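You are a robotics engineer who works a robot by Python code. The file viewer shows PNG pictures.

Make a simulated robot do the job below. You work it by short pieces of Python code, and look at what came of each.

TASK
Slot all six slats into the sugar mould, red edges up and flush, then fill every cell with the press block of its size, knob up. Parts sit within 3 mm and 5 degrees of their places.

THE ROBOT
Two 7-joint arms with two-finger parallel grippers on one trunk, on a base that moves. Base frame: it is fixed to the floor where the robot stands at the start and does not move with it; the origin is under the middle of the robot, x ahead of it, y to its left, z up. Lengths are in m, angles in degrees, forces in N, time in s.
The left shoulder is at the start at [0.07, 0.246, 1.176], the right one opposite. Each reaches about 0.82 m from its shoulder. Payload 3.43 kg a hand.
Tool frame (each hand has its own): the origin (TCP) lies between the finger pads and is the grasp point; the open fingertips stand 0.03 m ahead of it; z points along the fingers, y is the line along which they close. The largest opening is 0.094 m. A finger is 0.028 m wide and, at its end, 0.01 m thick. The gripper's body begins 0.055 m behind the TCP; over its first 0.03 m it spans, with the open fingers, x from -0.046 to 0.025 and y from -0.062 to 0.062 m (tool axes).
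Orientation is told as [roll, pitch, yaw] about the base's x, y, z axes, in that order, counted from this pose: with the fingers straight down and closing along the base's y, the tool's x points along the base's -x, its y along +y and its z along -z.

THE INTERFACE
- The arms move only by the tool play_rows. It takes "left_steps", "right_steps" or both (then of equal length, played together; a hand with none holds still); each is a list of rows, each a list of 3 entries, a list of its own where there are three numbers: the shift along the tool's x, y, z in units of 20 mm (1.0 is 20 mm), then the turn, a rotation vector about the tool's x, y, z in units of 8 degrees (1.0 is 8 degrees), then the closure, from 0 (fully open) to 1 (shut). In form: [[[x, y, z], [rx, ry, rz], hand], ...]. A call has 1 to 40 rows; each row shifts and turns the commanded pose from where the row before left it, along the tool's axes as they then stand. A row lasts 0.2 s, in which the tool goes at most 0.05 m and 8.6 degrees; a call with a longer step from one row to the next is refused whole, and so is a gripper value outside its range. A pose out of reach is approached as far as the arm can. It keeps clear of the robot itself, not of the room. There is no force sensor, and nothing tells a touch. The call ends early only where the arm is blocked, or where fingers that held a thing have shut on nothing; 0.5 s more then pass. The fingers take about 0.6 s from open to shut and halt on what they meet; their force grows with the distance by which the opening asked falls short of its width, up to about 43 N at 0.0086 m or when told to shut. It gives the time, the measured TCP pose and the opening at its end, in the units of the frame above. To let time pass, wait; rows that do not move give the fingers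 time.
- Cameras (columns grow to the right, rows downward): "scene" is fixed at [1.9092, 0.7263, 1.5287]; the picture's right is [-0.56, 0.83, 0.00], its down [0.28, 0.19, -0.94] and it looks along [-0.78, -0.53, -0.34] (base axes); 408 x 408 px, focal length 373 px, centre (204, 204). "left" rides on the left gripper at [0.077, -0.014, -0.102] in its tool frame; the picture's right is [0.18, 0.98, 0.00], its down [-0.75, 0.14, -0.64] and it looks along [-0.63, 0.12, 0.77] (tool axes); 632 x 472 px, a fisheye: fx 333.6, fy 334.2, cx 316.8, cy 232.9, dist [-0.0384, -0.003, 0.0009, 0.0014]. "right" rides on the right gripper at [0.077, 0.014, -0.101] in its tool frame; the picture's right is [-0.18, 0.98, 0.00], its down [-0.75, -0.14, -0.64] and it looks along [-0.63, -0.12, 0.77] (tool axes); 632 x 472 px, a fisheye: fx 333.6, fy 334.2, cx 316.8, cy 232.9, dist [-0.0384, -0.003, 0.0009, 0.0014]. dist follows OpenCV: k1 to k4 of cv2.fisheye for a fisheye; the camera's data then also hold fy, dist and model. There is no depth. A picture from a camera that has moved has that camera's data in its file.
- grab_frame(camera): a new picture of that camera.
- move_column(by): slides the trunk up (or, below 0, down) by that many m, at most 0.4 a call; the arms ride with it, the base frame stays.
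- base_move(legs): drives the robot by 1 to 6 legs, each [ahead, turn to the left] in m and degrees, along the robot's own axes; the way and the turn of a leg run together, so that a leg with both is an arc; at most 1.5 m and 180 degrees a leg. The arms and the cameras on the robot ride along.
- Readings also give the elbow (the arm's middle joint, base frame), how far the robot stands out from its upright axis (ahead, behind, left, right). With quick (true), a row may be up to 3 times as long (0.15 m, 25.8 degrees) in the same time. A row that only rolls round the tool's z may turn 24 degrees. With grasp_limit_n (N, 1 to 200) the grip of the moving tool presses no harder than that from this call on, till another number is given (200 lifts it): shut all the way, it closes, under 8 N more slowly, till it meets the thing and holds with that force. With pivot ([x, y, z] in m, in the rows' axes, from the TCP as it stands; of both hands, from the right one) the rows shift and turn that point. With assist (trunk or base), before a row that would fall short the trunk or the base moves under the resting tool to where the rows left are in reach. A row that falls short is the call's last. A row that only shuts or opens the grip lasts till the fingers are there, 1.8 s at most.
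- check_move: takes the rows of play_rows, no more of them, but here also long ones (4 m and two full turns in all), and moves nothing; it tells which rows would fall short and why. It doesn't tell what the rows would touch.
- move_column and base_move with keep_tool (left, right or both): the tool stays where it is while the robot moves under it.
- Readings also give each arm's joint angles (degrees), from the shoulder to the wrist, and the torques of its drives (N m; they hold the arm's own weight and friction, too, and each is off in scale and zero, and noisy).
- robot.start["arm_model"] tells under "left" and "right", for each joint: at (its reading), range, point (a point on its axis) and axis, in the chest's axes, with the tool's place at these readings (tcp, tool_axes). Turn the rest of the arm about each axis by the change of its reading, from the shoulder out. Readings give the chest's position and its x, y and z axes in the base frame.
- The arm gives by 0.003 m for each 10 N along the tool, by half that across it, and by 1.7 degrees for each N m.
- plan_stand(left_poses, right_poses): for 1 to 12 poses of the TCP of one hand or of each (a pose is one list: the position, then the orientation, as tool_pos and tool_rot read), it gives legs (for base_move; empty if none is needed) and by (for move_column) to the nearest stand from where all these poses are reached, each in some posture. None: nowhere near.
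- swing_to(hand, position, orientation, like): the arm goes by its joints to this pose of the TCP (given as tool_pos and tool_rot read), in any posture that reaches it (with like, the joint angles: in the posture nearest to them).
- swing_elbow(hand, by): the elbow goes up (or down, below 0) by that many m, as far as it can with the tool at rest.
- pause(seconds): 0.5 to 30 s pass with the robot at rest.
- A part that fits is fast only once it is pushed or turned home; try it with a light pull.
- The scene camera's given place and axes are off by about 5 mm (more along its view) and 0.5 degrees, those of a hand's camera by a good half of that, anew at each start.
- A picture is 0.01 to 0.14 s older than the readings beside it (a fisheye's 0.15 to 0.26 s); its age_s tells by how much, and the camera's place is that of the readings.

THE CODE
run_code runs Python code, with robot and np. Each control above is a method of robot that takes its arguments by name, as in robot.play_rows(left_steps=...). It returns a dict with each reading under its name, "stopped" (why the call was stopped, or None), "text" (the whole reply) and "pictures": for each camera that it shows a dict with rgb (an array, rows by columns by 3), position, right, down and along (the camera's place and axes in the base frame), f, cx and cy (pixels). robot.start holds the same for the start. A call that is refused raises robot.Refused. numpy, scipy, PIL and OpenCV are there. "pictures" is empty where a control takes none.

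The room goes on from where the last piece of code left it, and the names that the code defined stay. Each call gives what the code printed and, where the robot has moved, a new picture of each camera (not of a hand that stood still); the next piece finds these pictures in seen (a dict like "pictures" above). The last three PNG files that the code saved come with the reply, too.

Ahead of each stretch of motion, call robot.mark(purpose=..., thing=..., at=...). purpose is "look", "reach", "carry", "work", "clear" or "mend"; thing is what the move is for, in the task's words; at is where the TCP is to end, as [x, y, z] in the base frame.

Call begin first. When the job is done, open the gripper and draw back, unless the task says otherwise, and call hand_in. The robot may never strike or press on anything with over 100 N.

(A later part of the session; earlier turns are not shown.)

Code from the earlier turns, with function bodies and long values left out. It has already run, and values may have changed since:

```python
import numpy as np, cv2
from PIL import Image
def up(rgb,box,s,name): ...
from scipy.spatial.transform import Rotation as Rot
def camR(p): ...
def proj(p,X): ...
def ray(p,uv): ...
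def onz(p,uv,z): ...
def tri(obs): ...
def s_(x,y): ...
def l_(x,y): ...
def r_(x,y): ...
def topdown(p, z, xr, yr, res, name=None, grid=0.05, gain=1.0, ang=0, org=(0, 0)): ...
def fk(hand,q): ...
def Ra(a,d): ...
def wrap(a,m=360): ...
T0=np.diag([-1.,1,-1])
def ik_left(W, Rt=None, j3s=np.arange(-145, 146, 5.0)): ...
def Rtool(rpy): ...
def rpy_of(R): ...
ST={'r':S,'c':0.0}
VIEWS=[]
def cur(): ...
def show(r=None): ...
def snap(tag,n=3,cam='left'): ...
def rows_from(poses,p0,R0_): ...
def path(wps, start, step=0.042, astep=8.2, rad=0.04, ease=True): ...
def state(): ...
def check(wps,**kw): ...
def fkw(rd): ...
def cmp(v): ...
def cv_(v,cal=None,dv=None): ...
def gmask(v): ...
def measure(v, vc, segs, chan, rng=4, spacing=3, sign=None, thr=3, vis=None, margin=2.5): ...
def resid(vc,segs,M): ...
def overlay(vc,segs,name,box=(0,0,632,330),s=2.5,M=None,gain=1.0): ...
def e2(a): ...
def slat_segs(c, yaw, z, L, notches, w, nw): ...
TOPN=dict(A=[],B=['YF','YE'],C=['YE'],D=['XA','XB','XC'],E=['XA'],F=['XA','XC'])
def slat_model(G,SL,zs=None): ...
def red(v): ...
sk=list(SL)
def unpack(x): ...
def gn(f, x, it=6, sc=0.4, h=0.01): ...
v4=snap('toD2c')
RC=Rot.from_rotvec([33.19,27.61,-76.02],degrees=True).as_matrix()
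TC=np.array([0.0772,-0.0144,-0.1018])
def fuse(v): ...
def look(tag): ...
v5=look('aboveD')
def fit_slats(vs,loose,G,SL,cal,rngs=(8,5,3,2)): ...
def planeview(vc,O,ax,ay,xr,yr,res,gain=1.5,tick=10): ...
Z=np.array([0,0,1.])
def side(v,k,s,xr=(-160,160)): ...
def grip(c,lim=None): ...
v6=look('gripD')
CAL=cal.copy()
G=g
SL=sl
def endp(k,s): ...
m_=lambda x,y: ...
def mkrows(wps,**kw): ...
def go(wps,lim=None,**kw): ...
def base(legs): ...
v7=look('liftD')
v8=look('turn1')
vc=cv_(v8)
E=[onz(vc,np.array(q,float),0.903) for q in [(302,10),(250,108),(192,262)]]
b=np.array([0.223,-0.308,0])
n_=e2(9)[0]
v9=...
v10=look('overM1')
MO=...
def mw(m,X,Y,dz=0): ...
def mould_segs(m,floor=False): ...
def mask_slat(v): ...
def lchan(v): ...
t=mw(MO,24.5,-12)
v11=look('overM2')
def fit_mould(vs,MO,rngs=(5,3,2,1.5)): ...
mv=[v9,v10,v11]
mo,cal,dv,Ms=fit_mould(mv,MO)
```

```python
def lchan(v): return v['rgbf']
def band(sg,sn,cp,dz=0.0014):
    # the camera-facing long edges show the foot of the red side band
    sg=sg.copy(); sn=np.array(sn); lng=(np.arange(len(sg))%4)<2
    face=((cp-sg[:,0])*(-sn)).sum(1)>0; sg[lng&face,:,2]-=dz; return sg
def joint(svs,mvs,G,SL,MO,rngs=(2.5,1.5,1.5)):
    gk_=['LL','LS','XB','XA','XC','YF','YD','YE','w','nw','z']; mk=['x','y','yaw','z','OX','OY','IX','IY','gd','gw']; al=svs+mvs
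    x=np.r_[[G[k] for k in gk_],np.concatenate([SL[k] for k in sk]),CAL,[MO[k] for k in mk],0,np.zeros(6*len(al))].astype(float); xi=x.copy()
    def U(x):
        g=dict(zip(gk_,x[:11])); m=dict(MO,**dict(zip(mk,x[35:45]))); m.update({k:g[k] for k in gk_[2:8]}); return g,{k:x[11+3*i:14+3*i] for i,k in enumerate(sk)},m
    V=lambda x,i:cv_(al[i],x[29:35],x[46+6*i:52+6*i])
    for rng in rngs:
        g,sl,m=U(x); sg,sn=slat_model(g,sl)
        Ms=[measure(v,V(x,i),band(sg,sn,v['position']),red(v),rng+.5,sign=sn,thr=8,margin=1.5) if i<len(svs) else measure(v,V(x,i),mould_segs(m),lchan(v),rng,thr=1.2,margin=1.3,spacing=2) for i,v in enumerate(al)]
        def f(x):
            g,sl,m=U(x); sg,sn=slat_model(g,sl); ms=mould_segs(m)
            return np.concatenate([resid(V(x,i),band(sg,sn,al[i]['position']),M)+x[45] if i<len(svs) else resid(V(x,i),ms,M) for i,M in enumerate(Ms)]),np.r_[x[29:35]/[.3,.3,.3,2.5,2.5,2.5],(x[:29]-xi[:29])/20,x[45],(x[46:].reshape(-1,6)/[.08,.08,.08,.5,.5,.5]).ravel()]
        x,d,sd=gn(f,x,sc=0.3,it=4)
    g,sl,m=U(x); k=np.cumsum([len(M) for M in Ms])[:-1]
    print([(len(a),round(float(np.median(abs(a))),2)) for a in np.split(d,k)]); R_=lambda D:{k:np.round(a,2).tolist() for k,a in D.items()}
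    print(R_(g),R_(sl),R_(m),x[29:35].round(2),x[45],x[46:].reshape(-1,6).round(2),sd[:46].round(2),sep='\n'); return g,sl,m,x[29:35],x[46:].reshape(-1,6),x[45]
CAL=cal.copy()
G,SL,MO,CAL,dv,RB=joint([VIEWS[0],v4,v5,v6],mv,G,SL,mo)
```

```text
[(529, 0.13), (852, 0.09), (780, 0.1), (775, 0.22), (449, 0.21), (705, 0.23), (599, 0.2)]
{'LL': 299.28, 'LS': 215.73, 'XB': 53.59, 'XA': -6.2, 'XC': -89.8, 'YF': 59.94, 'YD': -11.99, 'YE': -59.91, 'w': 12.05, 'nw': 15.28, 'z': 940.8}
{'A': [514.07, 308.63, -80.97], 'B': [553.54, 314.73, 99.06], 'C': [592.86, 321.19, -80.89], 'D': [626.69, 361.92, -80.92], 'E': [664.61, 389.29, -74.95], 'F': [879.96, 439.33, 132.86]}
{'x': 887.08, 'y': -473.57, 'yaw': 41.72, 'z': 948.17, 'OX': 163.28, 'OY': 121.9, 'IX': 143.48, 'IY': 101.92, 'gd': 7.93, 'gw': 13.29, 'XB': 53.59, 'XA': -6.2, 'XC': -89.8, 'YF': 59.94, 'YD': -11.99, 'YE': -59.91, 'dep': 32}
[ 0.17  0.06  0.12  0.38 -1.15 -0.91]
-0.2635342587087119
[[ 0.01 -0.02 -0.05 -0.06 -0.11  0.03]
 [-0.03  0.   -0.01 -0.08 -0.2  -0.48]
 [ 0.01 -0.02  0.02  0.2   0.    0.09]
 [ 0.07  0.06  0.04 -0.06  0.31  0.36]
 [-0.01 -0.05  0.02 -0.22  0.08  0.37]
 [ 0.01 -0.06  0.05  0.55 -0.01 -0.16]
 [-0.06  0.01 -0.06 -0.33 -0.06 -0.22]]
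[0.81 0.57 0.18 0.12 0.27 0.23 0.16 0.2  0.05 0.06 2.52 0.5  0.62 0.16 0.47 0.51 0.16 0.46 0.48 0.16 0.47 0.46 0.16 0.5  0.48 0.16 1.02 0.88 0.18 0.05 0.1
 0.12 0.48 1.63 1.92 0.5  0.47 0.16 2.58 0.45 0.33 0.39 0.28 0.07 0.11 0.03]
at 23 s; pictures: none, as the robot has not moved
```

```python
def toolpose(v,dv):
    R=cv2.Rodrigues(np.radians(np.array(dv[:3],float)))[0]@v['tR']; return v['position']+np.array(dv[3:])*1e-3-R@TC, R@T0   # upright axes
def eul(R): return Rot.from_matrix(R).as_euler('xyz',degrees=True)
def mat(e): return Rot.from_euler('xyz',e,degrees=True).as_matrix()
def handcam(v):
    o=dict(v); o.pop('_R',None); o.pop('_m',None); o['position']=T0@TC; o['right'],o['down'],o['along']=RC@T0.T; return o
def held_init(k,v,dv):
    p,U=toolpose(v,dv); return np.r_[U.T@(np.r_[SL[k][:2],G['z']]*1e-3-p)*1e3,eul(U.T@mat([0,0,SL[k][2]]))]
def slat_local(k):
    a,b=slat_segs([0,0],0,0,G['LS'] if k in 'ABC' else G['LL'],[G[n] for n in TOPN[k]],G['w'],G['nw']); return np.array(a),np.array(b)
def held_fit(k,v,h0,pic=None):
    o=handcam(v); oc=cv_(o); a,b=slat_local(k); m=np.ones((472,632),bool); m[:172,290:410]=False; o['_m']=m
    def sg(h): R=mat(h[3:]); return band(a@R.T+h[:3]*1e-3,b@R.T,oc['position']),b@R.T
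    h0=h0.copy(); h0[3]=0; x=np.r_[h0,RB]
    for rng in (5,2):
        s,n=sg(x[:6]); M=measure(o,oc,s,red(v),rng,sign=n,thr=6,margin=3,spacing=2)
        x,d,sd=gn(lambda x:(resid(oc,sg(x[:6])[0],M)+x[6],np.r_[(x[:6]-h0)/[1,1,.1,.05,.05,.5],x[6]-RB]),x,sc=0.3)
    if pic: overlay(oc,sg(x[:6])[0],pic,box=(250,0,430,200),s=5,M=M)
    print('held',k,x.round(2),len(M),np.median(abs(d)).round(2)); return x[:6]
PLACED={}
def placed_segs(cp):
    sg=[];sn=[]
    for k,p in PLACED.items():
        c=mw(MO,p[0],p[1])*1e3; a,b=slat_segs(c[:2],MO['yaw']+p[2],MO['z']+p[3],G['LS'] if k in 'ABC' else G['LL'],[G[n] for n in TOPN[k]],G['w'],G['nw']); sg+=a; sn+=b
    return band(np.array(sg),sn,cp),sn
DVM=np.zeros(6)
def locate(v,rngs=(5,2.5,1.5),pic=None,d0=None):
    sg=mould_segs(MO); d=np.zeros(6) if d0 is None else d0.copy()
    for rng in rngs:
        M=measure(v,cv_(v,None,d),sg,lchan(v),rng,thr=1.0,margin=1.5,spacing=2)
        d,r,sd=gn(lambda d:(resid(cv_(v,None,d),sg,M),d/[.08,.08,1,3,3,.6]),d,sc=0.3)
    v['dv']=d; print('locate',d.round(2),len(M),np.median(abs(r)).round(2))
    if pic: overlay(cv_(v,None,d),sg,pic,gain=1.3)
    return d
def goal(k): return (MO['X'+k],0,90) if k in 'ABC' else (0,MO['Y'+k],0)
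def slat_err(k,v,h):
    p,U=toolpose(v,v['dv']); X,Y,a=goal(k); Rg=mat([0,0,MO['yaw']+a]); R=Rg.T@U@mat(h[3:]); c=Rg.T@(p+U@h[:3]*1e-3-mw(MO,X,Y))*1e3
    L=(G['LS'] if k in 'ABC' else G['LL'])/2; ends=[c+R@np.array([s*L,0,-32]) for s in (-1,0,1)]
    print('bottom mid (along,across,above rim)',ends[1].round(2),'ends across',ends[0][1].round(2),ends[2][1].round(2),'ends z',ends[0][2].round(1),ends[2][2].round(1),'rpy',eul(R).round(2)); return ends,eul(R)
def slat_target(k,h,above):
    X,Y,a=goal(k); U=mat([0,0,MO['yaw']+a])@mat(h[3:]).T; return np.r_[mw(MO,X,Y,32+above)-U@h[:3]*1e-3,eul(U)]
def truepose(v): p,U=toolpose(v,v['dv']); return np.r_[p,eul(U)]
def track(v):
    e=truepose(v)-ST['cmd'][:6]; e[3:]=wrap(e[3:]); print('true-cmd',(e[:3]*1e3).round(2),e[3:].round(2)); return e
def unw(t):
    t=np.array(t,float); t[5]=ST['cmd'][5]+wrap(t[5]-ST['cmd'][5]); return t
h0=held_init('D',v6,dv[3]); print(h0.round(2))
for v in (v6,v7,v9,v10): held_fit('D',v,h0)
h=held_fit('D',v11,h0,'a.png'); locate(v11); slat_err('D',v11,h); e=track(v11)
t=unw(slat_target('D',h,14)-0.7*e)
go([list(t)+[1]],step=0.015); v12=look('hoverD'); mask_slat(v12)
h=held_fit('D',v12,h0); locate(v12,pic='b.png'); slat_err('D',v12,h); e=track(v12)
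```

```text
[-25.     1.04  -9.74   0.18   0.22   0.07]
held D [-24.95   0.93  -9.77  -0.     0.22  -0.08  -0.22] 159 0.07
held D [-24.85   0.93  -9.76  -0.     0.23  -0.2   -0.33] 147 0.09
held D [-24.94   1.03  -9.77  -0.     0.22  -0.18  -0.19] 159 0.1
held D [-24.86   0.86  -9.77  -0.     0.22  -0.24  -0.16] 160 0.09
held D [-24.89   0.86  -9.78  -0.     0.22  -0.16   0.02] 159 0.08
locate [-0.06 -0.01 -0.08 -0.45 -0.04 -0.25] 578 0.2
bottom mid (along,across,above rim) [-2.26  1.7  43.04] ends across 1.82 1.58 ends z 44.0 42.1 rpy [-0.35  0.35 -0.04]
true-cmd [ 0.35  1.1  -2.06] [-0.35  0.13  0.35]
t 24.4 stop None pos [0.9134, -0.4647, 1.0043] rot [-0.2, 0.1, 41.9] open 0.011 
 q [138.3, 19.3, -17.3, 79.5, 15.2, -64.7, 89.5] tq [15.89, -8.31, 1.23, -8.98, 0.15, 0.19, -0.11] base [0.2173, -0.3047, -54.7] chest [0.2184, -0.303, 1.1766]
 rows 2 err mm [-0.5  2.6 -1.2] deg [-0.44  0.41  0.25]
held D [-24.9    0.89  -9.78  -0.     0.22  -0.14   0.  ] 159 0.08
locate [-0.1  -0.06 -0.09  0.28 -0.58 -0.17] 536 0.22
bottom mid (along,across,above rim) [ 0.08  0.46 14.04] ends across 0.62 0.3 ends z 15.0 13.1 rpy [-0.4   0.35 -0.06]
true-cmd [ 0.04  1.52 -1.55] [-0.64  0.44  0.16]
at 25 s; pictures: scene, left, a.png, b.png
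```

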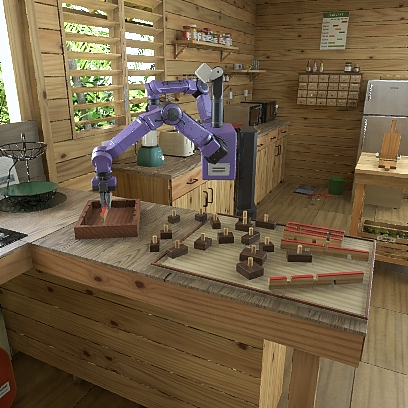

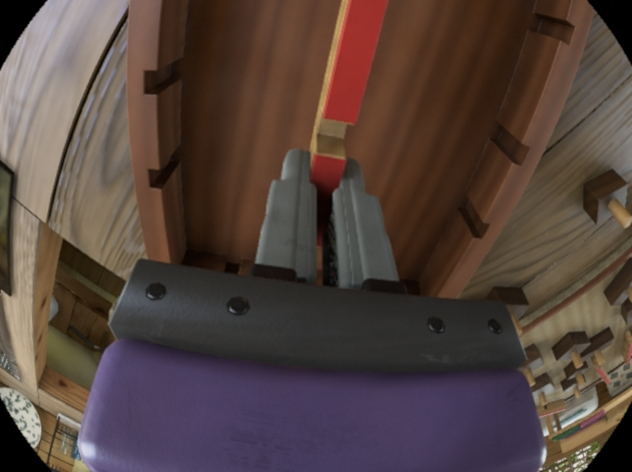

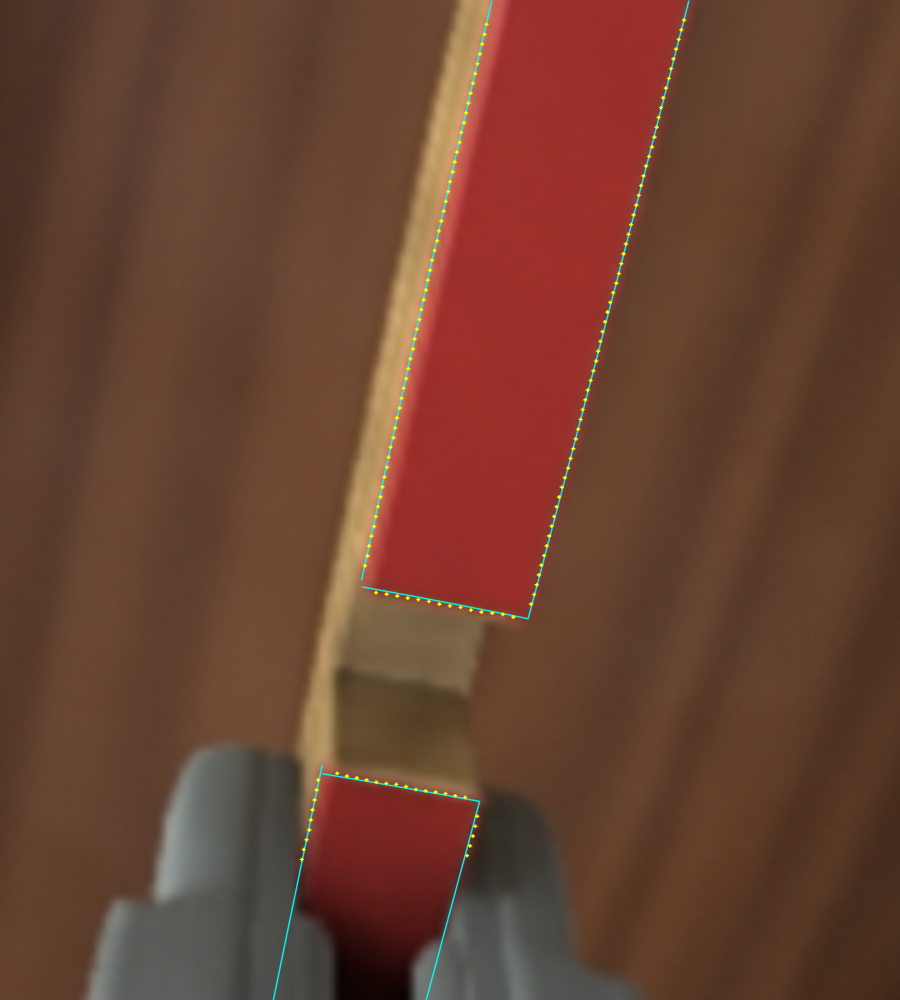

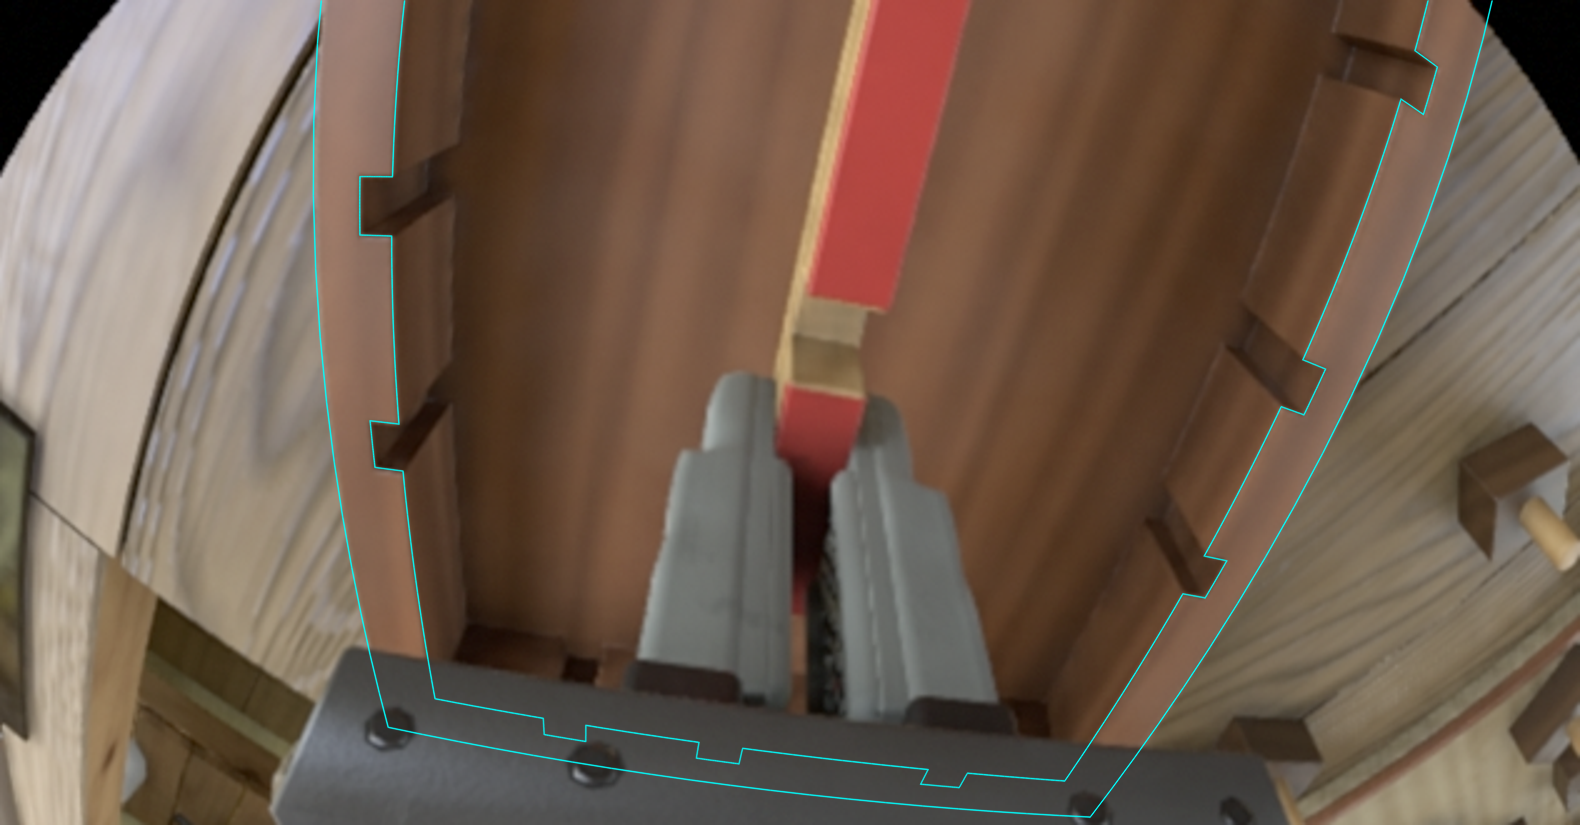

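```python
def slat_step(k,v,h,above,gy=1.0,gt=0.0,step=0.006,gp=1.0):
    # shift the commanded pose by what the last picture shows to be left
    X,Y,a=goal(k); Rg=mat([0,0,MO['yaw']+a]); p,U=toolpose(v,v['dv'])
    R=Rg.T@U@mat(h[3:]); rp=eul(R); c=Rg.T@(p+U@h[:3]*1e-3-mw(MO,X,Y))*1e3
    gpt=-mat(h[3:]).T@h[:3]; b=c+R@np.array([gpt[0],0,-32])-[gpt[0],0,0]
    t=ST['cmd'].copy(); t[:3]+=Rg@(np.array([-gp*b[0],-gp*b[1],above-b[2]]))*1e-3; t[5]-=gy*rp[2]
    s=np.sign(np.cos(np.radians(h[5]))); t[3:5]-=gt*s*rp[:2]; t[6]=1
    go([list(t)],step=step)
def slat_look(k,tag,h0,pic=None):
    v=look(tag); mask_slat(v); h=held_fit(k,v,h0); locate(v,pic=pic); slat_err(k,v,h); track(v); return v,h
slat_step('D',v12,h,3.5); v,h=slat_look('D','hoverD2',h0)
```

```text
t 25.8 stop None pos [0.9136, -0.4663, 0.9942] rot [-0.2, 0.0, 42.0] open 0.011 
 q [137.1, 19.4, -17.1, 79.4, 15.0, -63.4, 89.1] tq [15.94, -8.15, 0.97, -9.44, 0.11, 0.14, 0.04] base [0.2173, -0.3047, -54.7] chest [0.2183, -0.3029, 1.1765]
 rows 2 err mm [-0.5  1.4 -0.9] deg [-0.44  0.31  0.29]
held D [-24.89   0.88  -9.78  -0.     0.22  -0.08  -0.04] 159 0.1
locate [-0.11 -0.05 -0.06  0.77 -0.39  0.08] 535 0.25
bottom mid (along,across,above rim) [-0.3  -0.54  3.74] ends across -0.88 -0.21 ends z 4.4 3.1 rpy [-0.3   0.23  0.13]
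true-cmd [ 0.13  0.82 -1.41] [-0.54  0.33  0.23]
at 26 s; pictures: scene, left
```

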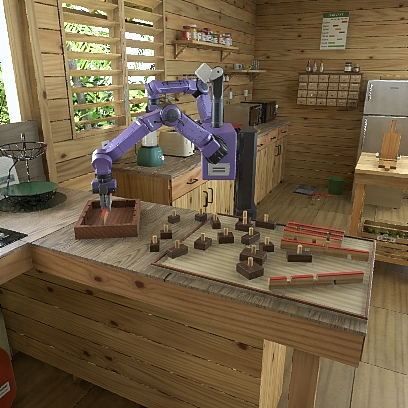

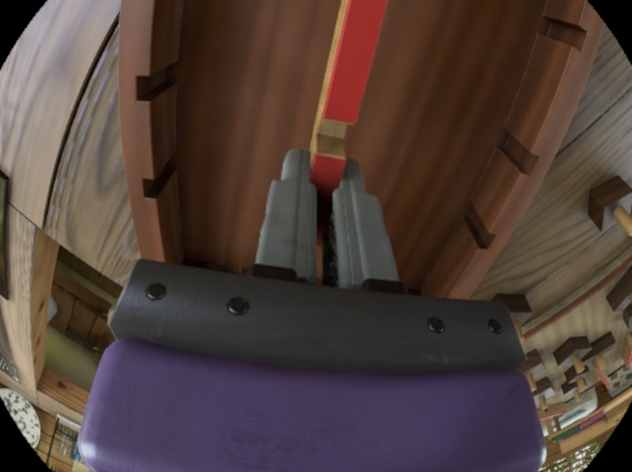

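```python
HS=[]
def slat_look(k,tag,h0,pic=None):
    v=look(tag); mask_slat(v); HS.append(held_fit(k,v,h0)); h=np.mean([a for a in HS[-5:] if abs(a[5]-HS[-1][5])<0.15 and abs(a[0]-HS[-1][0])<0.3],0); locate(v,pic=pic); slat_err(k,v,h); track(v); return v,h
HS=[held_fit('D',a,h0) for a in (v11,v12,v)]; h=np.mean(HS,0)
slat_step('D',v,h,1.2,gy=0.7,gp=0.8); v,h=slat_look('D','hoverD3',h0)
```

```text
held D [-24.89   0.86  -9.78  -0.     0.22  -0.16   0.02] 159 0.08
held D [-24.9    0.89  -9.78  -0.     0.22  -0.14   0.  ] 159 0.08
held D [-24.89   0.88  -9.78  -0.     0.22  -0.08  -0.04] 159 0.1
t 26.8 stop None pos [0.9137, -0.4669, 0.9919] rot [-0.2, 0.6, 42.0] open 0.011 
 q [136.8, 19.9, -16.9, 79.1, 15.3, -63.4, 88.9] tq [14.16, -6.82, 1.55, -8.66, 0.1, 0.09, -0.1] base [0.2173, -0.3047, -54.7] chest [0.2188, -0.3021, 1.1755]
 rows 1 err mm [-0.3  0.3 -0.8] deg [-0.44  0.91  0.35]
held D [-24.89   0.88  -9.78  -0.     0.22  -0.09  -0.04] 159 0.09
locate [-0.11 -0.05 -0.1   0.36  0.75 -0.22] 537 0.23
bottom mid (along,across,above rim) [-0.58 -0.47  2.11] ends across -0.75 -0.18 ends z 4.4 -0.2 rpy [-0.4   0.87  0.11]
true-cmd [ 0.26  0.6  -0.88] [-0.64  0.97  0.3 ]
at 27 s; pictures: scene
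```

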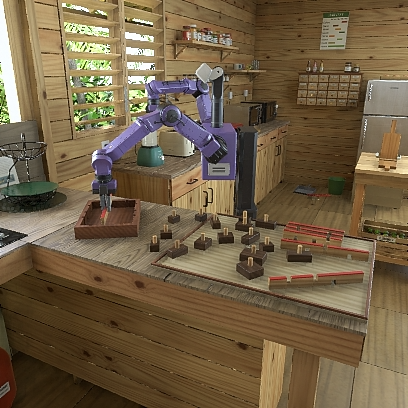

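```python
for a in VIEWS[-5:]:
    rd=a['read']; print(a['tag'],rd['left_tool_pos'],rd['left_tool_rot'],rd['left_joint angles'],rd['left_joint torques'],rd['chest position'],rd['chest axes'][2],rd['right_tool_pos'],rd['trunk travel left (down, up)'])
for a in VIEWS[-4:]:
    sg=mould_segs(MO); M=measure(a,cv_(a,None,a['dv']),sg,lchan(a),1.5,thr=1.0,margin=1.5,spacing=2)
    d,r,sd=gn(lambda d:(resid(cv_(a,None,d),sg,M),d/10),a['dv'].copy(),sc=0.3); p,U=toolpose(a,d); print(d.round(2),(p*1e3).round(1),eul(U).round(2))
rr=snap('r',cam='right'); up(rr['rgb'],(500,30,632,330),4,'a.png'); up(v['rgb'],(0,0,632,330),2.5,'b.png')
s2=snap('s',cam='scene'); up(s2['rgb'],(68,170,148,245),10,'c.png')
```

```text
overM1 [0.829, -0.5182, 1.1069] [-0.3, -0.3, -4.6] [154.3, 17.4, -4.3, 87.7, 6.4, -76.4, 66.0] [13.63, -6.04, 3.25, -9.6, 0.14, 0.03, -0.08] [0.2184, -0.3031, 1.1765] [0.0002, -0.0002, 1.0] [0.315, -0.7143, 1.2507] [-0.756, 0.084]
overM2 [0.9119, -0.4662, 1.0328] [-0.3, 0.1, 41.9] [141.7, 18.4, -17.8, 79.6, 15.9, -68.6, 91.3] [14.99, -8.04, 1.56, -9.5, 0.17, 0.04, -0.03] [0.2185, -0.303, 1.1765] [0.0003, -0.0001, 1.0] [0.3152, -0.7143, 1.2507] [-0.756, 0.084]
hoverD [0.9135, -0.4648, 1.0045] [-0.3, 0.1, 41.9] [138.4, 19.3, -17.4, 79.5, 15.2, -64.7, 89.5] [15.32, -7.93, 1.43, -9.52, 0.15, 0.08, -0.03] [0.2185, -0.303, 1.1765] [0.0003, -0.0001, 1.0] [0.3151, -0.7142, 1.2507] [-0.756, 0.084]
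hoverD2 [0.9136, -0.4664, 0.9939] [-0.2, 0.0, 42.0] [137.0, 19.4, -17.1, 79.4, 15.0, -63.4, 89.2] [14.83, -6.92, 1.65, -9.3, 0.22, 0.08, -0.05] [0.2184, -0.3029, 1.1765] [0.0001, 0.0, 1.0] [0.315, -0.7142, 1.2507] [-0.756, 0.084]
hoverD3 [0.9137, -0.4669, 0.9919] [-0.2, 0.6, 42.0] [136.8, 19.9, -16.9, 79.1, 15.3, -63.4, 88.9] [14.26, -7.83, 1.23, -8.4, 0.07, 0.01, -0.05] [0.2188, -0.3023, 1.1755] [0.0, 0.0001, 1.0] [0.316, -0.7138, 1.2491] [-0.756, 0.084]
[-0.16 -0.06 -0.08 -0.73  0.33 -0.14] [ 911.2 -466.3 1033. ] [-0.46  0.16 41.84]
[-0.46 -0.43 -0.12 -1.31  0.77  0.31] [ 913.  -465.1 1004.3] [-0.92  0.1  41.78]
[-0.44 -0.39 -0.08 -0.69  0.77  0.52] [ 913.4 -466.3  994.1] [-0.77 -0.02 41.92]
[-0.47 -0.41 -0.12 -1.15  2.    0.26] [ 913.4 -466.   992.2] [-0.9   0.62 41.93]
at 27 s; pictures: a.png, b.png, c.png
```

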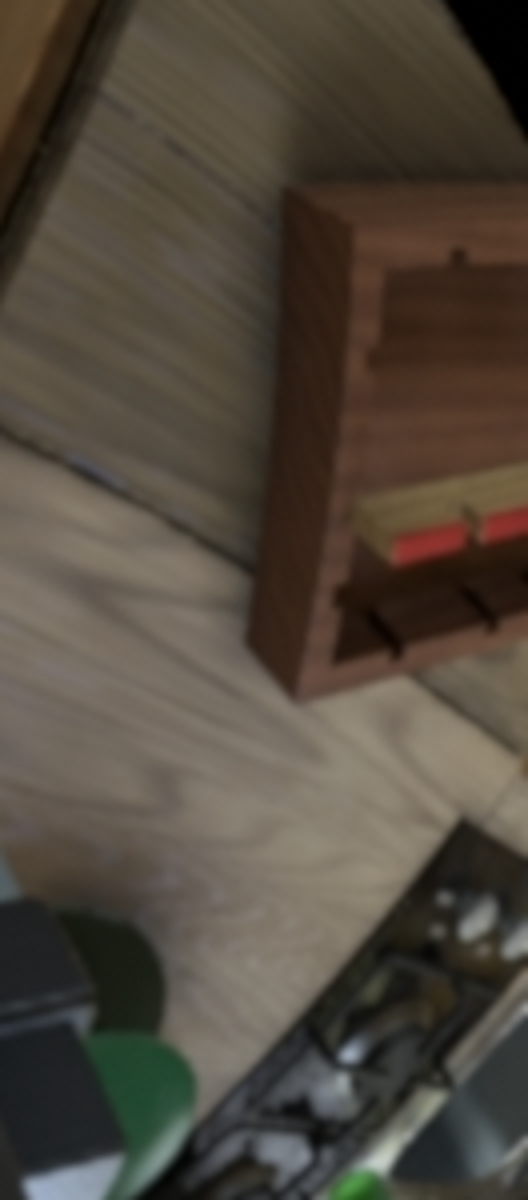

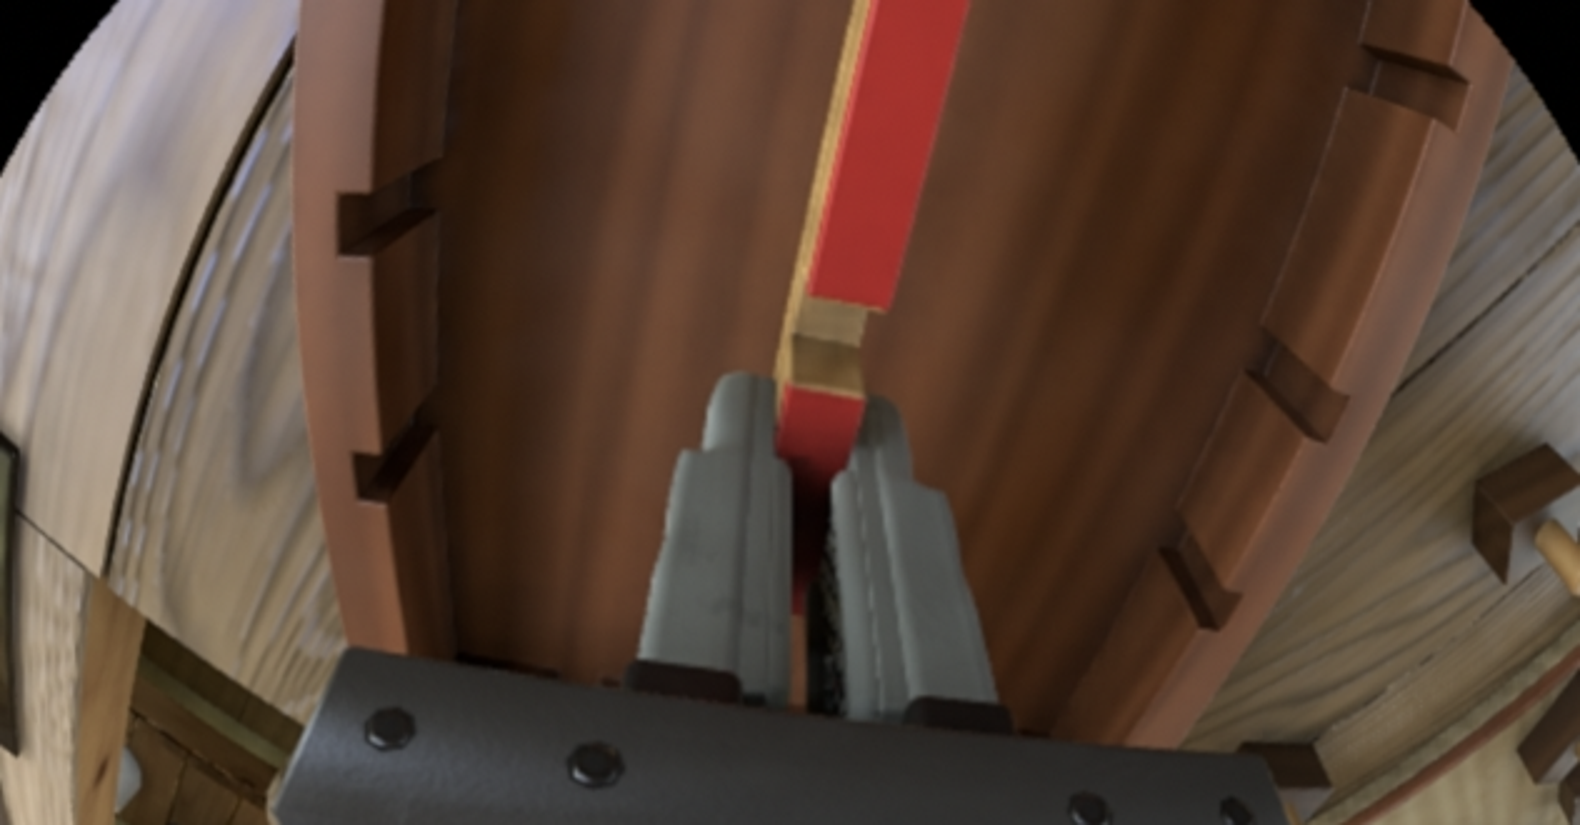

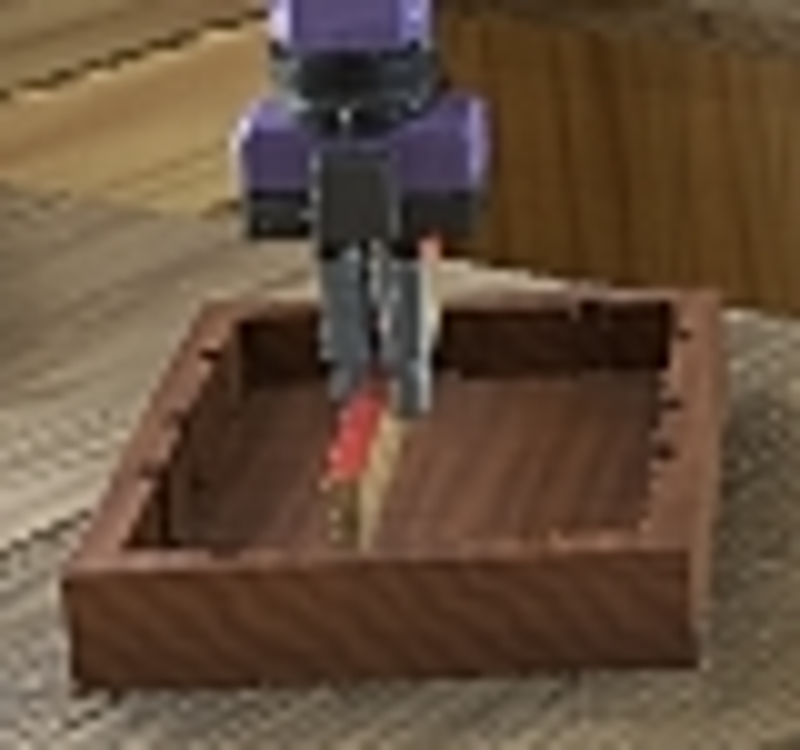

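```python
def side2(vc,k,s,xr=(-90,70)):
    ex,ey=e2(SL[k][2]); return planeview(vc,np.r_[SL[k][:2],G['z']]+s*6*ey,ex,Z,xr,(-42,5),0.125,tick=5,gain=1.8)
Image.fromarray(np.vstack([side2(cv_(v6,None,dv[3]),'A',1),side2(cv_(v4,None,dv[1]),'F',1,(-100,60))])).save('a.png')
ex,ey=e2(MO['yaw'])
Image.fromarray(np.vstack([planeview(cv_(v10,None,dv[5]),mw(MO,MO['IX'],0)*1e3,ey,Z,(-50,110),(-42,5),0.125,tick=5),planeview(cv_(v,None,v['dv']),mw(MO,0,MO['IY'])*1e3,ex,Z,(-100,60),(-42,5),0.125,tick=5),planeview(cv_(v,None,v['dv']),mw(MO,0,-MO['IY'])*1e3,ex,Z,(-60,100),(-42,5),0.125,tick=5)])).save('b.png')
p,U=toolpose(v,v['dv']); Rs=U@mat(h[3:]); c=p+U@h[:3]*1e-3
def boxsegs(c,R,sx,sy,z0,z1):
    P=[c+R@np.array([a*sx,b*sy,z])*1e-3 for z in (z0,z1) for a,b in ((1,1),(1,-1),(-1,-1),(-1,1))]
    return np.array([(P[i],P[(i+1)%4]) for i in range(4)]+[(P[4+i],P[4+(i+1)%4]) for i in range(4)]+[(P[i],P[4+i]) for i in range(4)])
overlay(rr,np.r_[mould_segs(MO),boxsegs(c,Rs,150.4,6,0,-32)],'c.png',box=(555,120,632,215),s=10,gain=1.6);
```

```text
at 27 s; pictures: a.png, b.png, c.png
```

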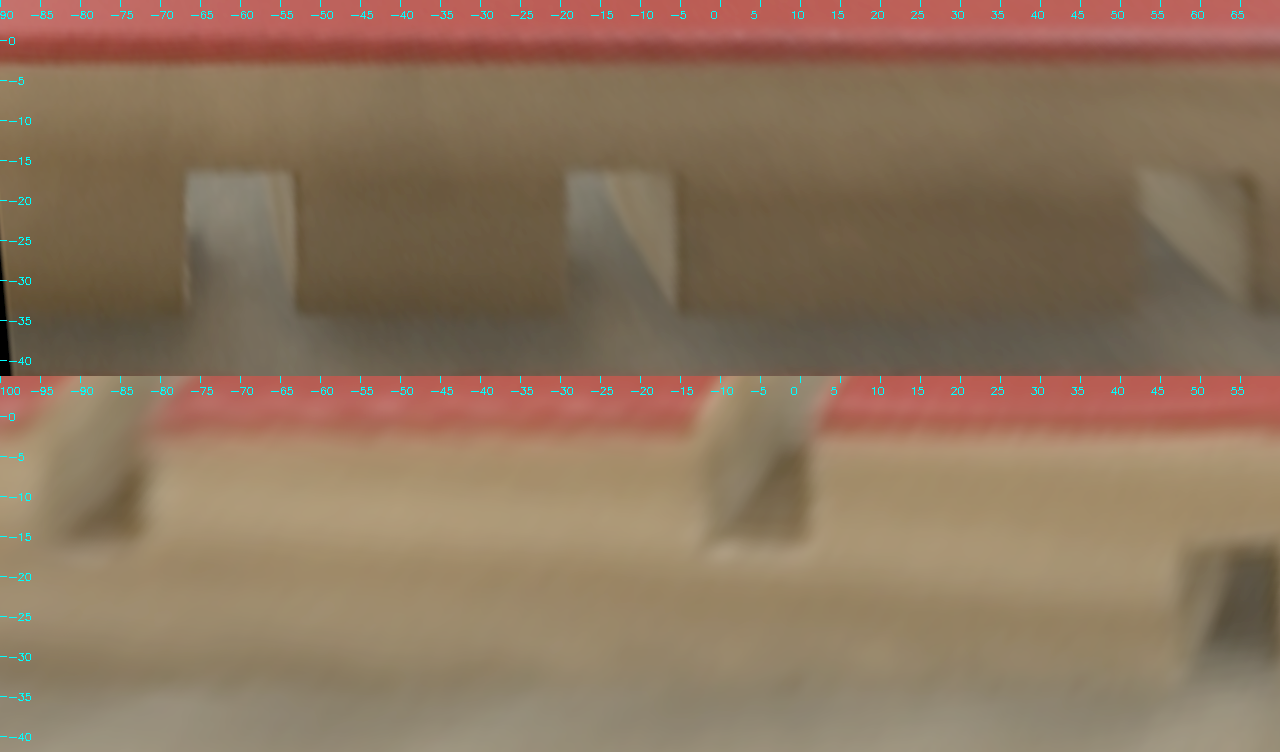

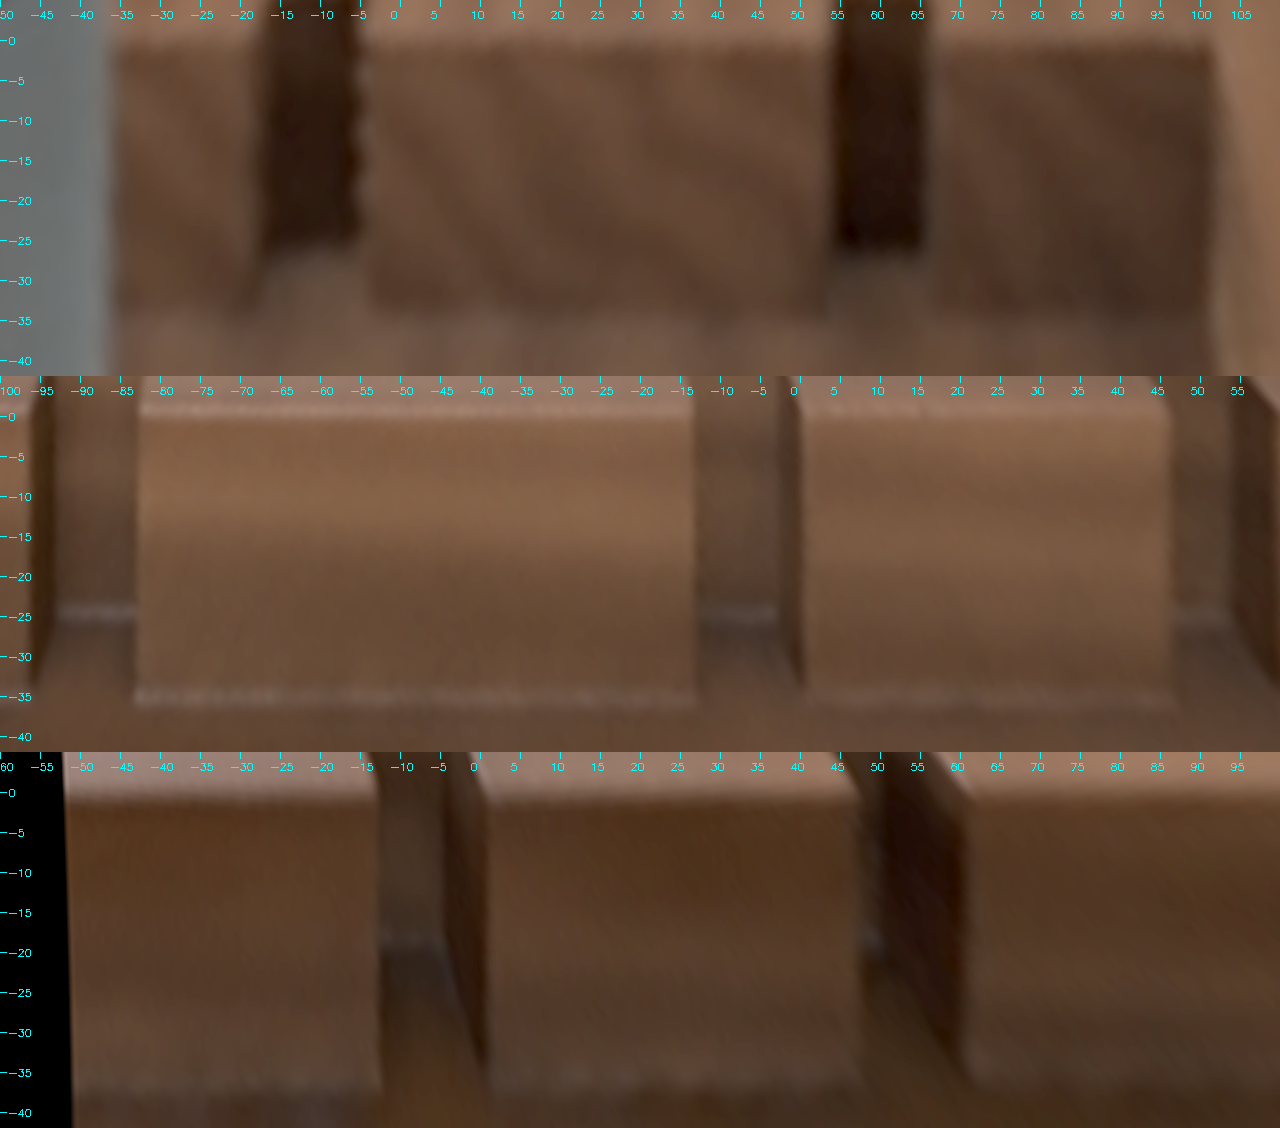

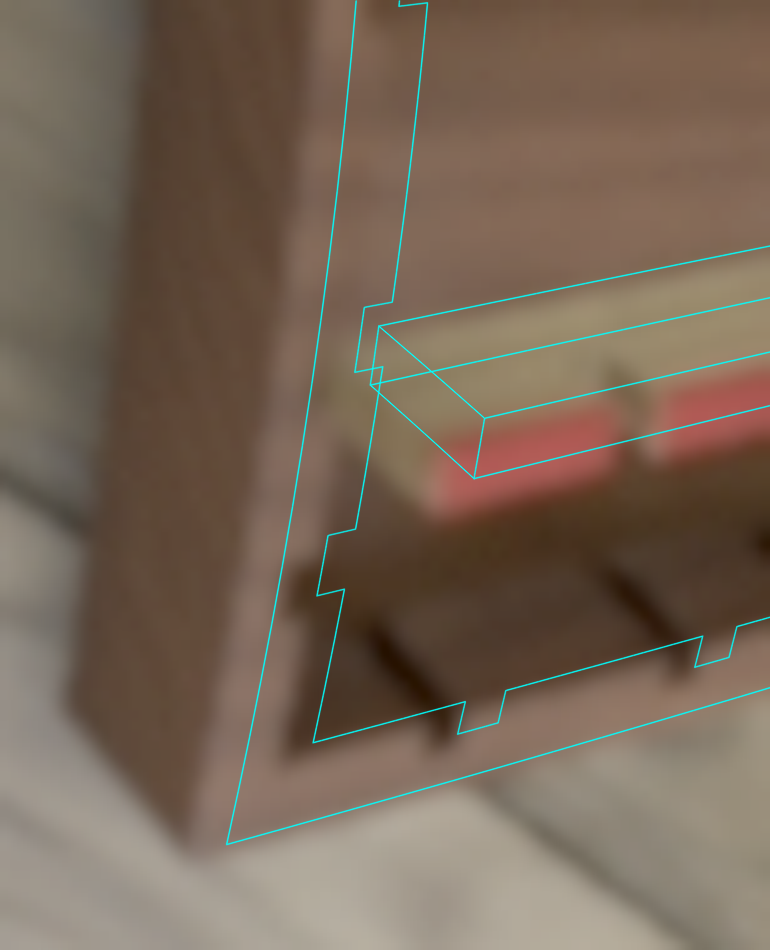

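```python
v13,v14=[a for a in VIEWS if a['tag'] in('hoverD2','hoverD3')]
def band(sg,sn,cp,dz=0.0027):
    sg=sg.copy(); sn=np.array(sn); lng=(np.arange(len(sg))%4)<2
    face=((cp-sg[:,0])*(-sn)).sum(1)>0; sg[lng&face,:,2]-=dz; return sg
def red(v):
    if '_red' not in v: a=v['rgbf']; v['_red']=150*(a[...,0]-a[...,1])/(a[...,0]+a[...,1]+15)
    return v['_red']
def withK(o,K):
    o=dict(o); o['f']=333.6+K[0]; o['fy']=334.2+K[0]+K[1]; o['cx']=316.8+K[2]; o['cy']=232.9+K[3]; o['dist']=np.array([-0.0384+K[4]*1e-3,-0.003+K[5]*1e-3,0.0009,0.0014]); return o
def joint(svs,mvs,G,SL,MO,ks,rngs=(2.5,1.5),ps=1):
    gk_=['LL','LS','XB','XA','XC','YF','YD','YE','w','nw','z']; mk=['x','y','yaw','z','OX','OY','IX','IY','gd','gw']; al=svs+mvs
    x=np.r_[[G[k] for k in gk_],np.concatenate([SL[k] for k in sk]),CAL,[MO[k] for k in mk],0,np.zeros(6*len(al)),np.zeros(6)].astype(float); xi=x.copy()
    def U(x):
        g=dict(zip(gk_,x[:11])); m=dict(MO,**dict(zip(mk,x[35:45]))); m.update({k:g[k] for k in gk_[2:8]}); return g,{k:x[11+3*i:14+3*i] for i,k in enumerate(sk)},m
    V=lambda x,i:withK(cv_(al[i],x[29:35],x[46+6*i:52+6*i]),x[-6:])
    for rng in rngs:
        g,sl,m=U(x); sg,sn=slat_model(g,sl)
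        Ms=[measure(v,V(x,i),band(sg,sn,v['position']),red(v),rng+.5,sign=sn,thr=5,margin=1.5) if i<len(svs) else measure(v,V(x,i),mould_segs(m),lchan(v),rng,thr=1.2,margin=1.3,spacing=2) for i,v in enumerate(al)]
        def f(x):
            g,sl,m=U(x); sg,sn=slat_model(g,sl); ms=mould_segs(m)
            return np.concatenate([resid(V(x,i),band(sg,sn,al[i]['position']),M)+x[45] if i<len(svs) else resid(V(x,i),ms,M) for i,M in enumerate(Ms)]),np.r_[x[29:35]/[.3,.3,.3,2.5,2.5,2.5],(x[:29]-xi[:29])/20,x[45],(x[46:-6].reshape(-1,6)/[.08,.08,.08,.5,.5,.5]).ravel()/ps,x[-6:]/ks]
        x,d,sd=gn(f,x,sc=0.3,it=4)
    g,sl,m=U(x); k=np.cumsum([len(M) for M in Ms])[:-1]
    print([(len(a),round(float(np.median(abs(a))),2)) for a in np.split(d,k)]); R_=lambda D:{k:np.round(a,2).tolist() for k,a in D.items()}
    print(R_(g),R_(sl),R_(m),x[29:35].round(2),x[45],x[46:].reshape(-1,6).round(2),sd[-6:].round(2),sep='\n'); return g,sl,m,x[29:35],x[46:].reshape(-1,6),x[45]
J1=joint([VIEWS[0],v4,v5,v6],[v9,v10,v11,v12,v14],G,SL,MO,10)
a=v14; sg=mould_segs(MO); M=measure(a,cv_(a,None,a['dv']),sg,lchan(a),1.5,thr=1.0,margin=1.5,spacing=2); r=resid(cv_(a,None,a['dv']),sg,M)
im=overlay(cv_(a,None,a['dv']),[],None,gain=1.3)
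for q,e in zip(M,r): cv2.line(im,tuple(np.int32(q[2:4]*2.5)),tuple(np.int32(q[2:4]*2.5-q[4:6]*e*30)),(0,255,255))
Image.fromarray(im).save('a.png')
```

```text
[(522, 0.33), (846, 0.3), (783, 0.16), (780, 0.13), (451, 0.21), (707, 0.16), (565, 0.14), (530, 0.13), (520, 0.15)]
{'LL': 297.08, 'LS': 214.13, 'XB': 53.48, 'XA': -6.07, 'XC': -89.09, 'YF': 59.69, 'YD': -11.78, 'YE': -59.42, 'w': 12.27, 'nw': 15.59, 'z': 940.9}
{'A': [514.66, 309.12, -80.78], 'B': [553.89, 315.26, 99.2], 'C': [593.19, 322.0, -80.81], 'D': [627.14, 362.47, -80.95], 'E': [664.89, 389.74, -74.91], 'F': [880.65, 439.29, 132.77]}
{'x': 886.37, 'y': -473.79, 'yaw': 41.78, 'z': 948.85, 'OX': 162.28, 'OY': 121.48, 'IX': 142.6, 'IY': 101.33, 'gd': 7.91, 'gw': 13.33, 'XB': 53.48, 'XA': -6.07, 'XC': -89.09, 'YF': 59.69, 'YD': -11.78, 'YE': -59.42, 'dep': 32}
[ 0.07 -0.3   0.1   0.65 -1.37 -1.17]
-0.3075857417733123
[[ 0.03 -0.07  0.04 -0.14 -0.04  0.45]
 [ 0.03 -0.09 -0.04 -0.28 -0.33 -0.7 ]
 [-0.01 -0.06 -0.    0.31  0.03 -0.13]
 [ 0.07  0.04  0.01  0.11  0.33  0.38]
 [ 0.01 -0.03  0.07 -0.32  0.16  0.4 ]
 [ 0.   -0.05  0.1   0.64 -0.1  -0.34]
 [-0.03  0.04 -0.03 -0.46 -0.11 -0.1 ]
 [-0.07 -0.05 -0.06  0.05 -0.57  0.05]
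 [-0.05 -0.06 -0.07  0.09  0.62 -0.02]
 [ 1.03 -0.02  1.94 -0.38 -0.71  0.04]]
[0.91 0.43 0.52 0.76 2.53 1.38]
at 27 s; pictures: a.png
```

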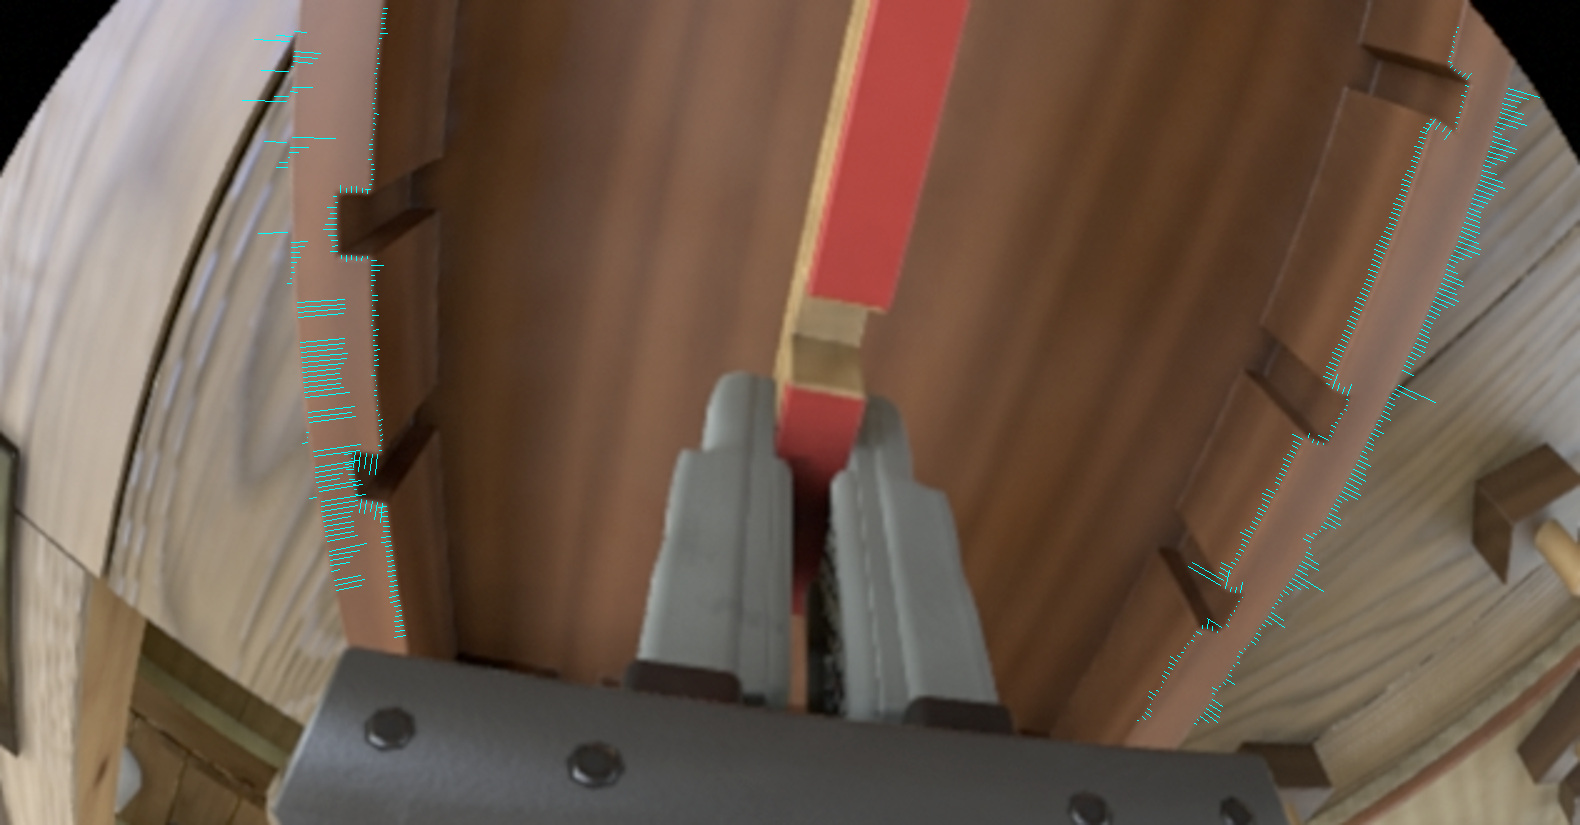

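```python
def red(v): return v['rgbf'][...,0]-1.15*v['rgbf'][...,1]
def band(sg,sn,cp,dz=0.002):
    sg=sg.copy(); sn=np.array(sn); lng=(np.arange(len(sg))%4)<2
    face=((cp-sg[:,0])*(-sn)).sum(1)>0; sg[lng&face,:,2]-=dz; return sg
FL={0.094:[(196,134),(222,134),(222,205),(200,270),(105,245),(160,165),(178,160)],0.030:[(262,143),(293,144),(297,190),(287,282),(210,275),(243,172),(254,170)],0.011:[(284,146),(313,147),(320,185),(320,288),(246,280),(267,176),(278,175)]}
FR={0.094:[(419,170),(442,172),(459,205),(473,211),(512,295),(421,302),(402,215)],0.030:[(355,157),(382,159),(392,195),(405,200),(438,290),(344,295),(341,205)],0.011:[(338,154),(364,157),(369,190),(382,193),(410,288),(318,292),(329,188)]}
def gmask(v):
    if '_m' in v: return v['_m']
    m=np.zeros((472,632),np.uint8); o=v['read']['left_opening']
    cv2.fillPoly(m,[np.array([(108,325),(138,256),(300,279),(480,297),(508,298),(530,360),(552,472),(75,472),(80,400),(100,345)])],1)
    if o>0.06: cv2.fillPoly(m,[np.array([(85,310),(108,238),(152,244),(120,340)])],1)
    for F in (FL,FR):
        ks=sorted(F); A=np.array([F[k] for k in ks],float); P=np.array([[np.interp(o,ks,A[:,i,j]) for j in (0,1)] for i in range(7)]); cv2.fillPoly(m,[np.int32(P)],1)
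    m=cv2.dilate(m,np.ones((3,3))); yy,xx=np.mgrid[:472,:632]; m[np.hypot(xx-316.8,yy-232.9)>348]=1
    v['_m']=m>0; return v['_m']
for a in VIEWS: a.pop('_m',None)
for a in (v7,v8,v9,v10,v11,v12,v13,v14): mask_slat(a)
J1=joint([VIEWS[0],v4,v5,v6],[v9,v10,v11,v12,v14],G,SL,MO,10,rngs=(2.5,2,1.5))
g,sl,m,cal,dvs,rb=J1
def respic(vc,v,sg,name,box=(0,0,632,330),s=2.5):
    M=measure(v,vc,sg,lchan(v),1.5,thr=1.0,margin=1.5,spacing=2); r=resid(vc,sg,M); im=overlay(vc,[],None,gain=1.3,box=box,s=s)
    for q,e in zip(M,r): cv2.line(im,tuple(np.int32((q[2:4]-box[:2])*s)),tuple(np.int32((q[2:4]-box[:2])*s-q[4:6]*e*30)),(0,255,255))
    Image.fromarray(im).save(name)
respic(withK(cv_(v14,cal,dvs[8]),dvs[-1]),v14,mould_segs(m),'a.png')
respic(withK(cv_(v10,cal,dvs[5]),dvs[-1]),v10,mould_segs(m),'b.png',box=(130,0,530,290),s=3.5)
up(v14['rgb'],(100,60,190,220),7,'c.png')
```

```text
[(525, 0.13), (842, 0.09), (776, 0.1), (805, 0.17), (445, 0.19), (683, 0.16), (574, 0.14), (546, 0.13), (540, 0.15)]
{'LL': 298.52, 'LS': 215.46, 'XB': 53.54, 'XA': -6.16, 'XC': -89.19, 'YF': 59.81, 'YD': -11.83, 'YE': -59.68, 'w': 12.06, 'nw': 15.14, 'z': 940.51}
{'A': [514.33, 308.69, -80.95], 'B': [553.68, 314.85, 99.09], 'C': [592.96, 321.44, -80.88], 'D': [626.86, 361.97, -80.94], 'E': [664.82, 389.27, -75.0], 'F': [879.24, 438.45, 132.7]}
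{'x': 886.71, 'y': -473.68, 'yaw': 41.73, 'z': 948.14, 'OX': 162.55, 'OY': 121.73, 'IX': 142.83, 'IY': 101.58, 'gd': 7.93, 'gw': 13.37, 'XB': 53.54, 'XA': -6.16, 'XC': -89.19, 'YF': 59.81, 'YD': -11.83, 'YE': -59.68, 'dep': 32}
[ 0.03 -0.18  0.08  0.68 -1.04 -0.95]
-0.14522879120611318
[[ 0.04 -0.06  0.01  0.04  0.01  0.15]
 [-0.03 -0.02 -0.03 -0.07 -0.31 -0.5 ]
 [-0.   -0.07 -0.    0.09 -0.02  0.07]
 [ 0.04  0.07  0.01 -0.06  0.32  0.27]
 [ 0.05 -0.06  0.08 -0.28  0.17  0.71]
 [ 0.02 -0.05  0.11  0.67  0.12 -0.28]
 [-0.03  0.04 -0.04 -0.46 -0.18 -0.19]
 [-0.08 -0.05 -0.06  0.01 -0.66 -0.08]
 [-0.06 -0.04 -0.08  0.06  0.53 -0.16]
 [ 0.84 -0.15  1.69 -0.09  1.14  0.12]]
[0.89 0.42 0.5  0.72 2.47 1.32]
at 27 s; pictures: a.png, b.png, c.png
```

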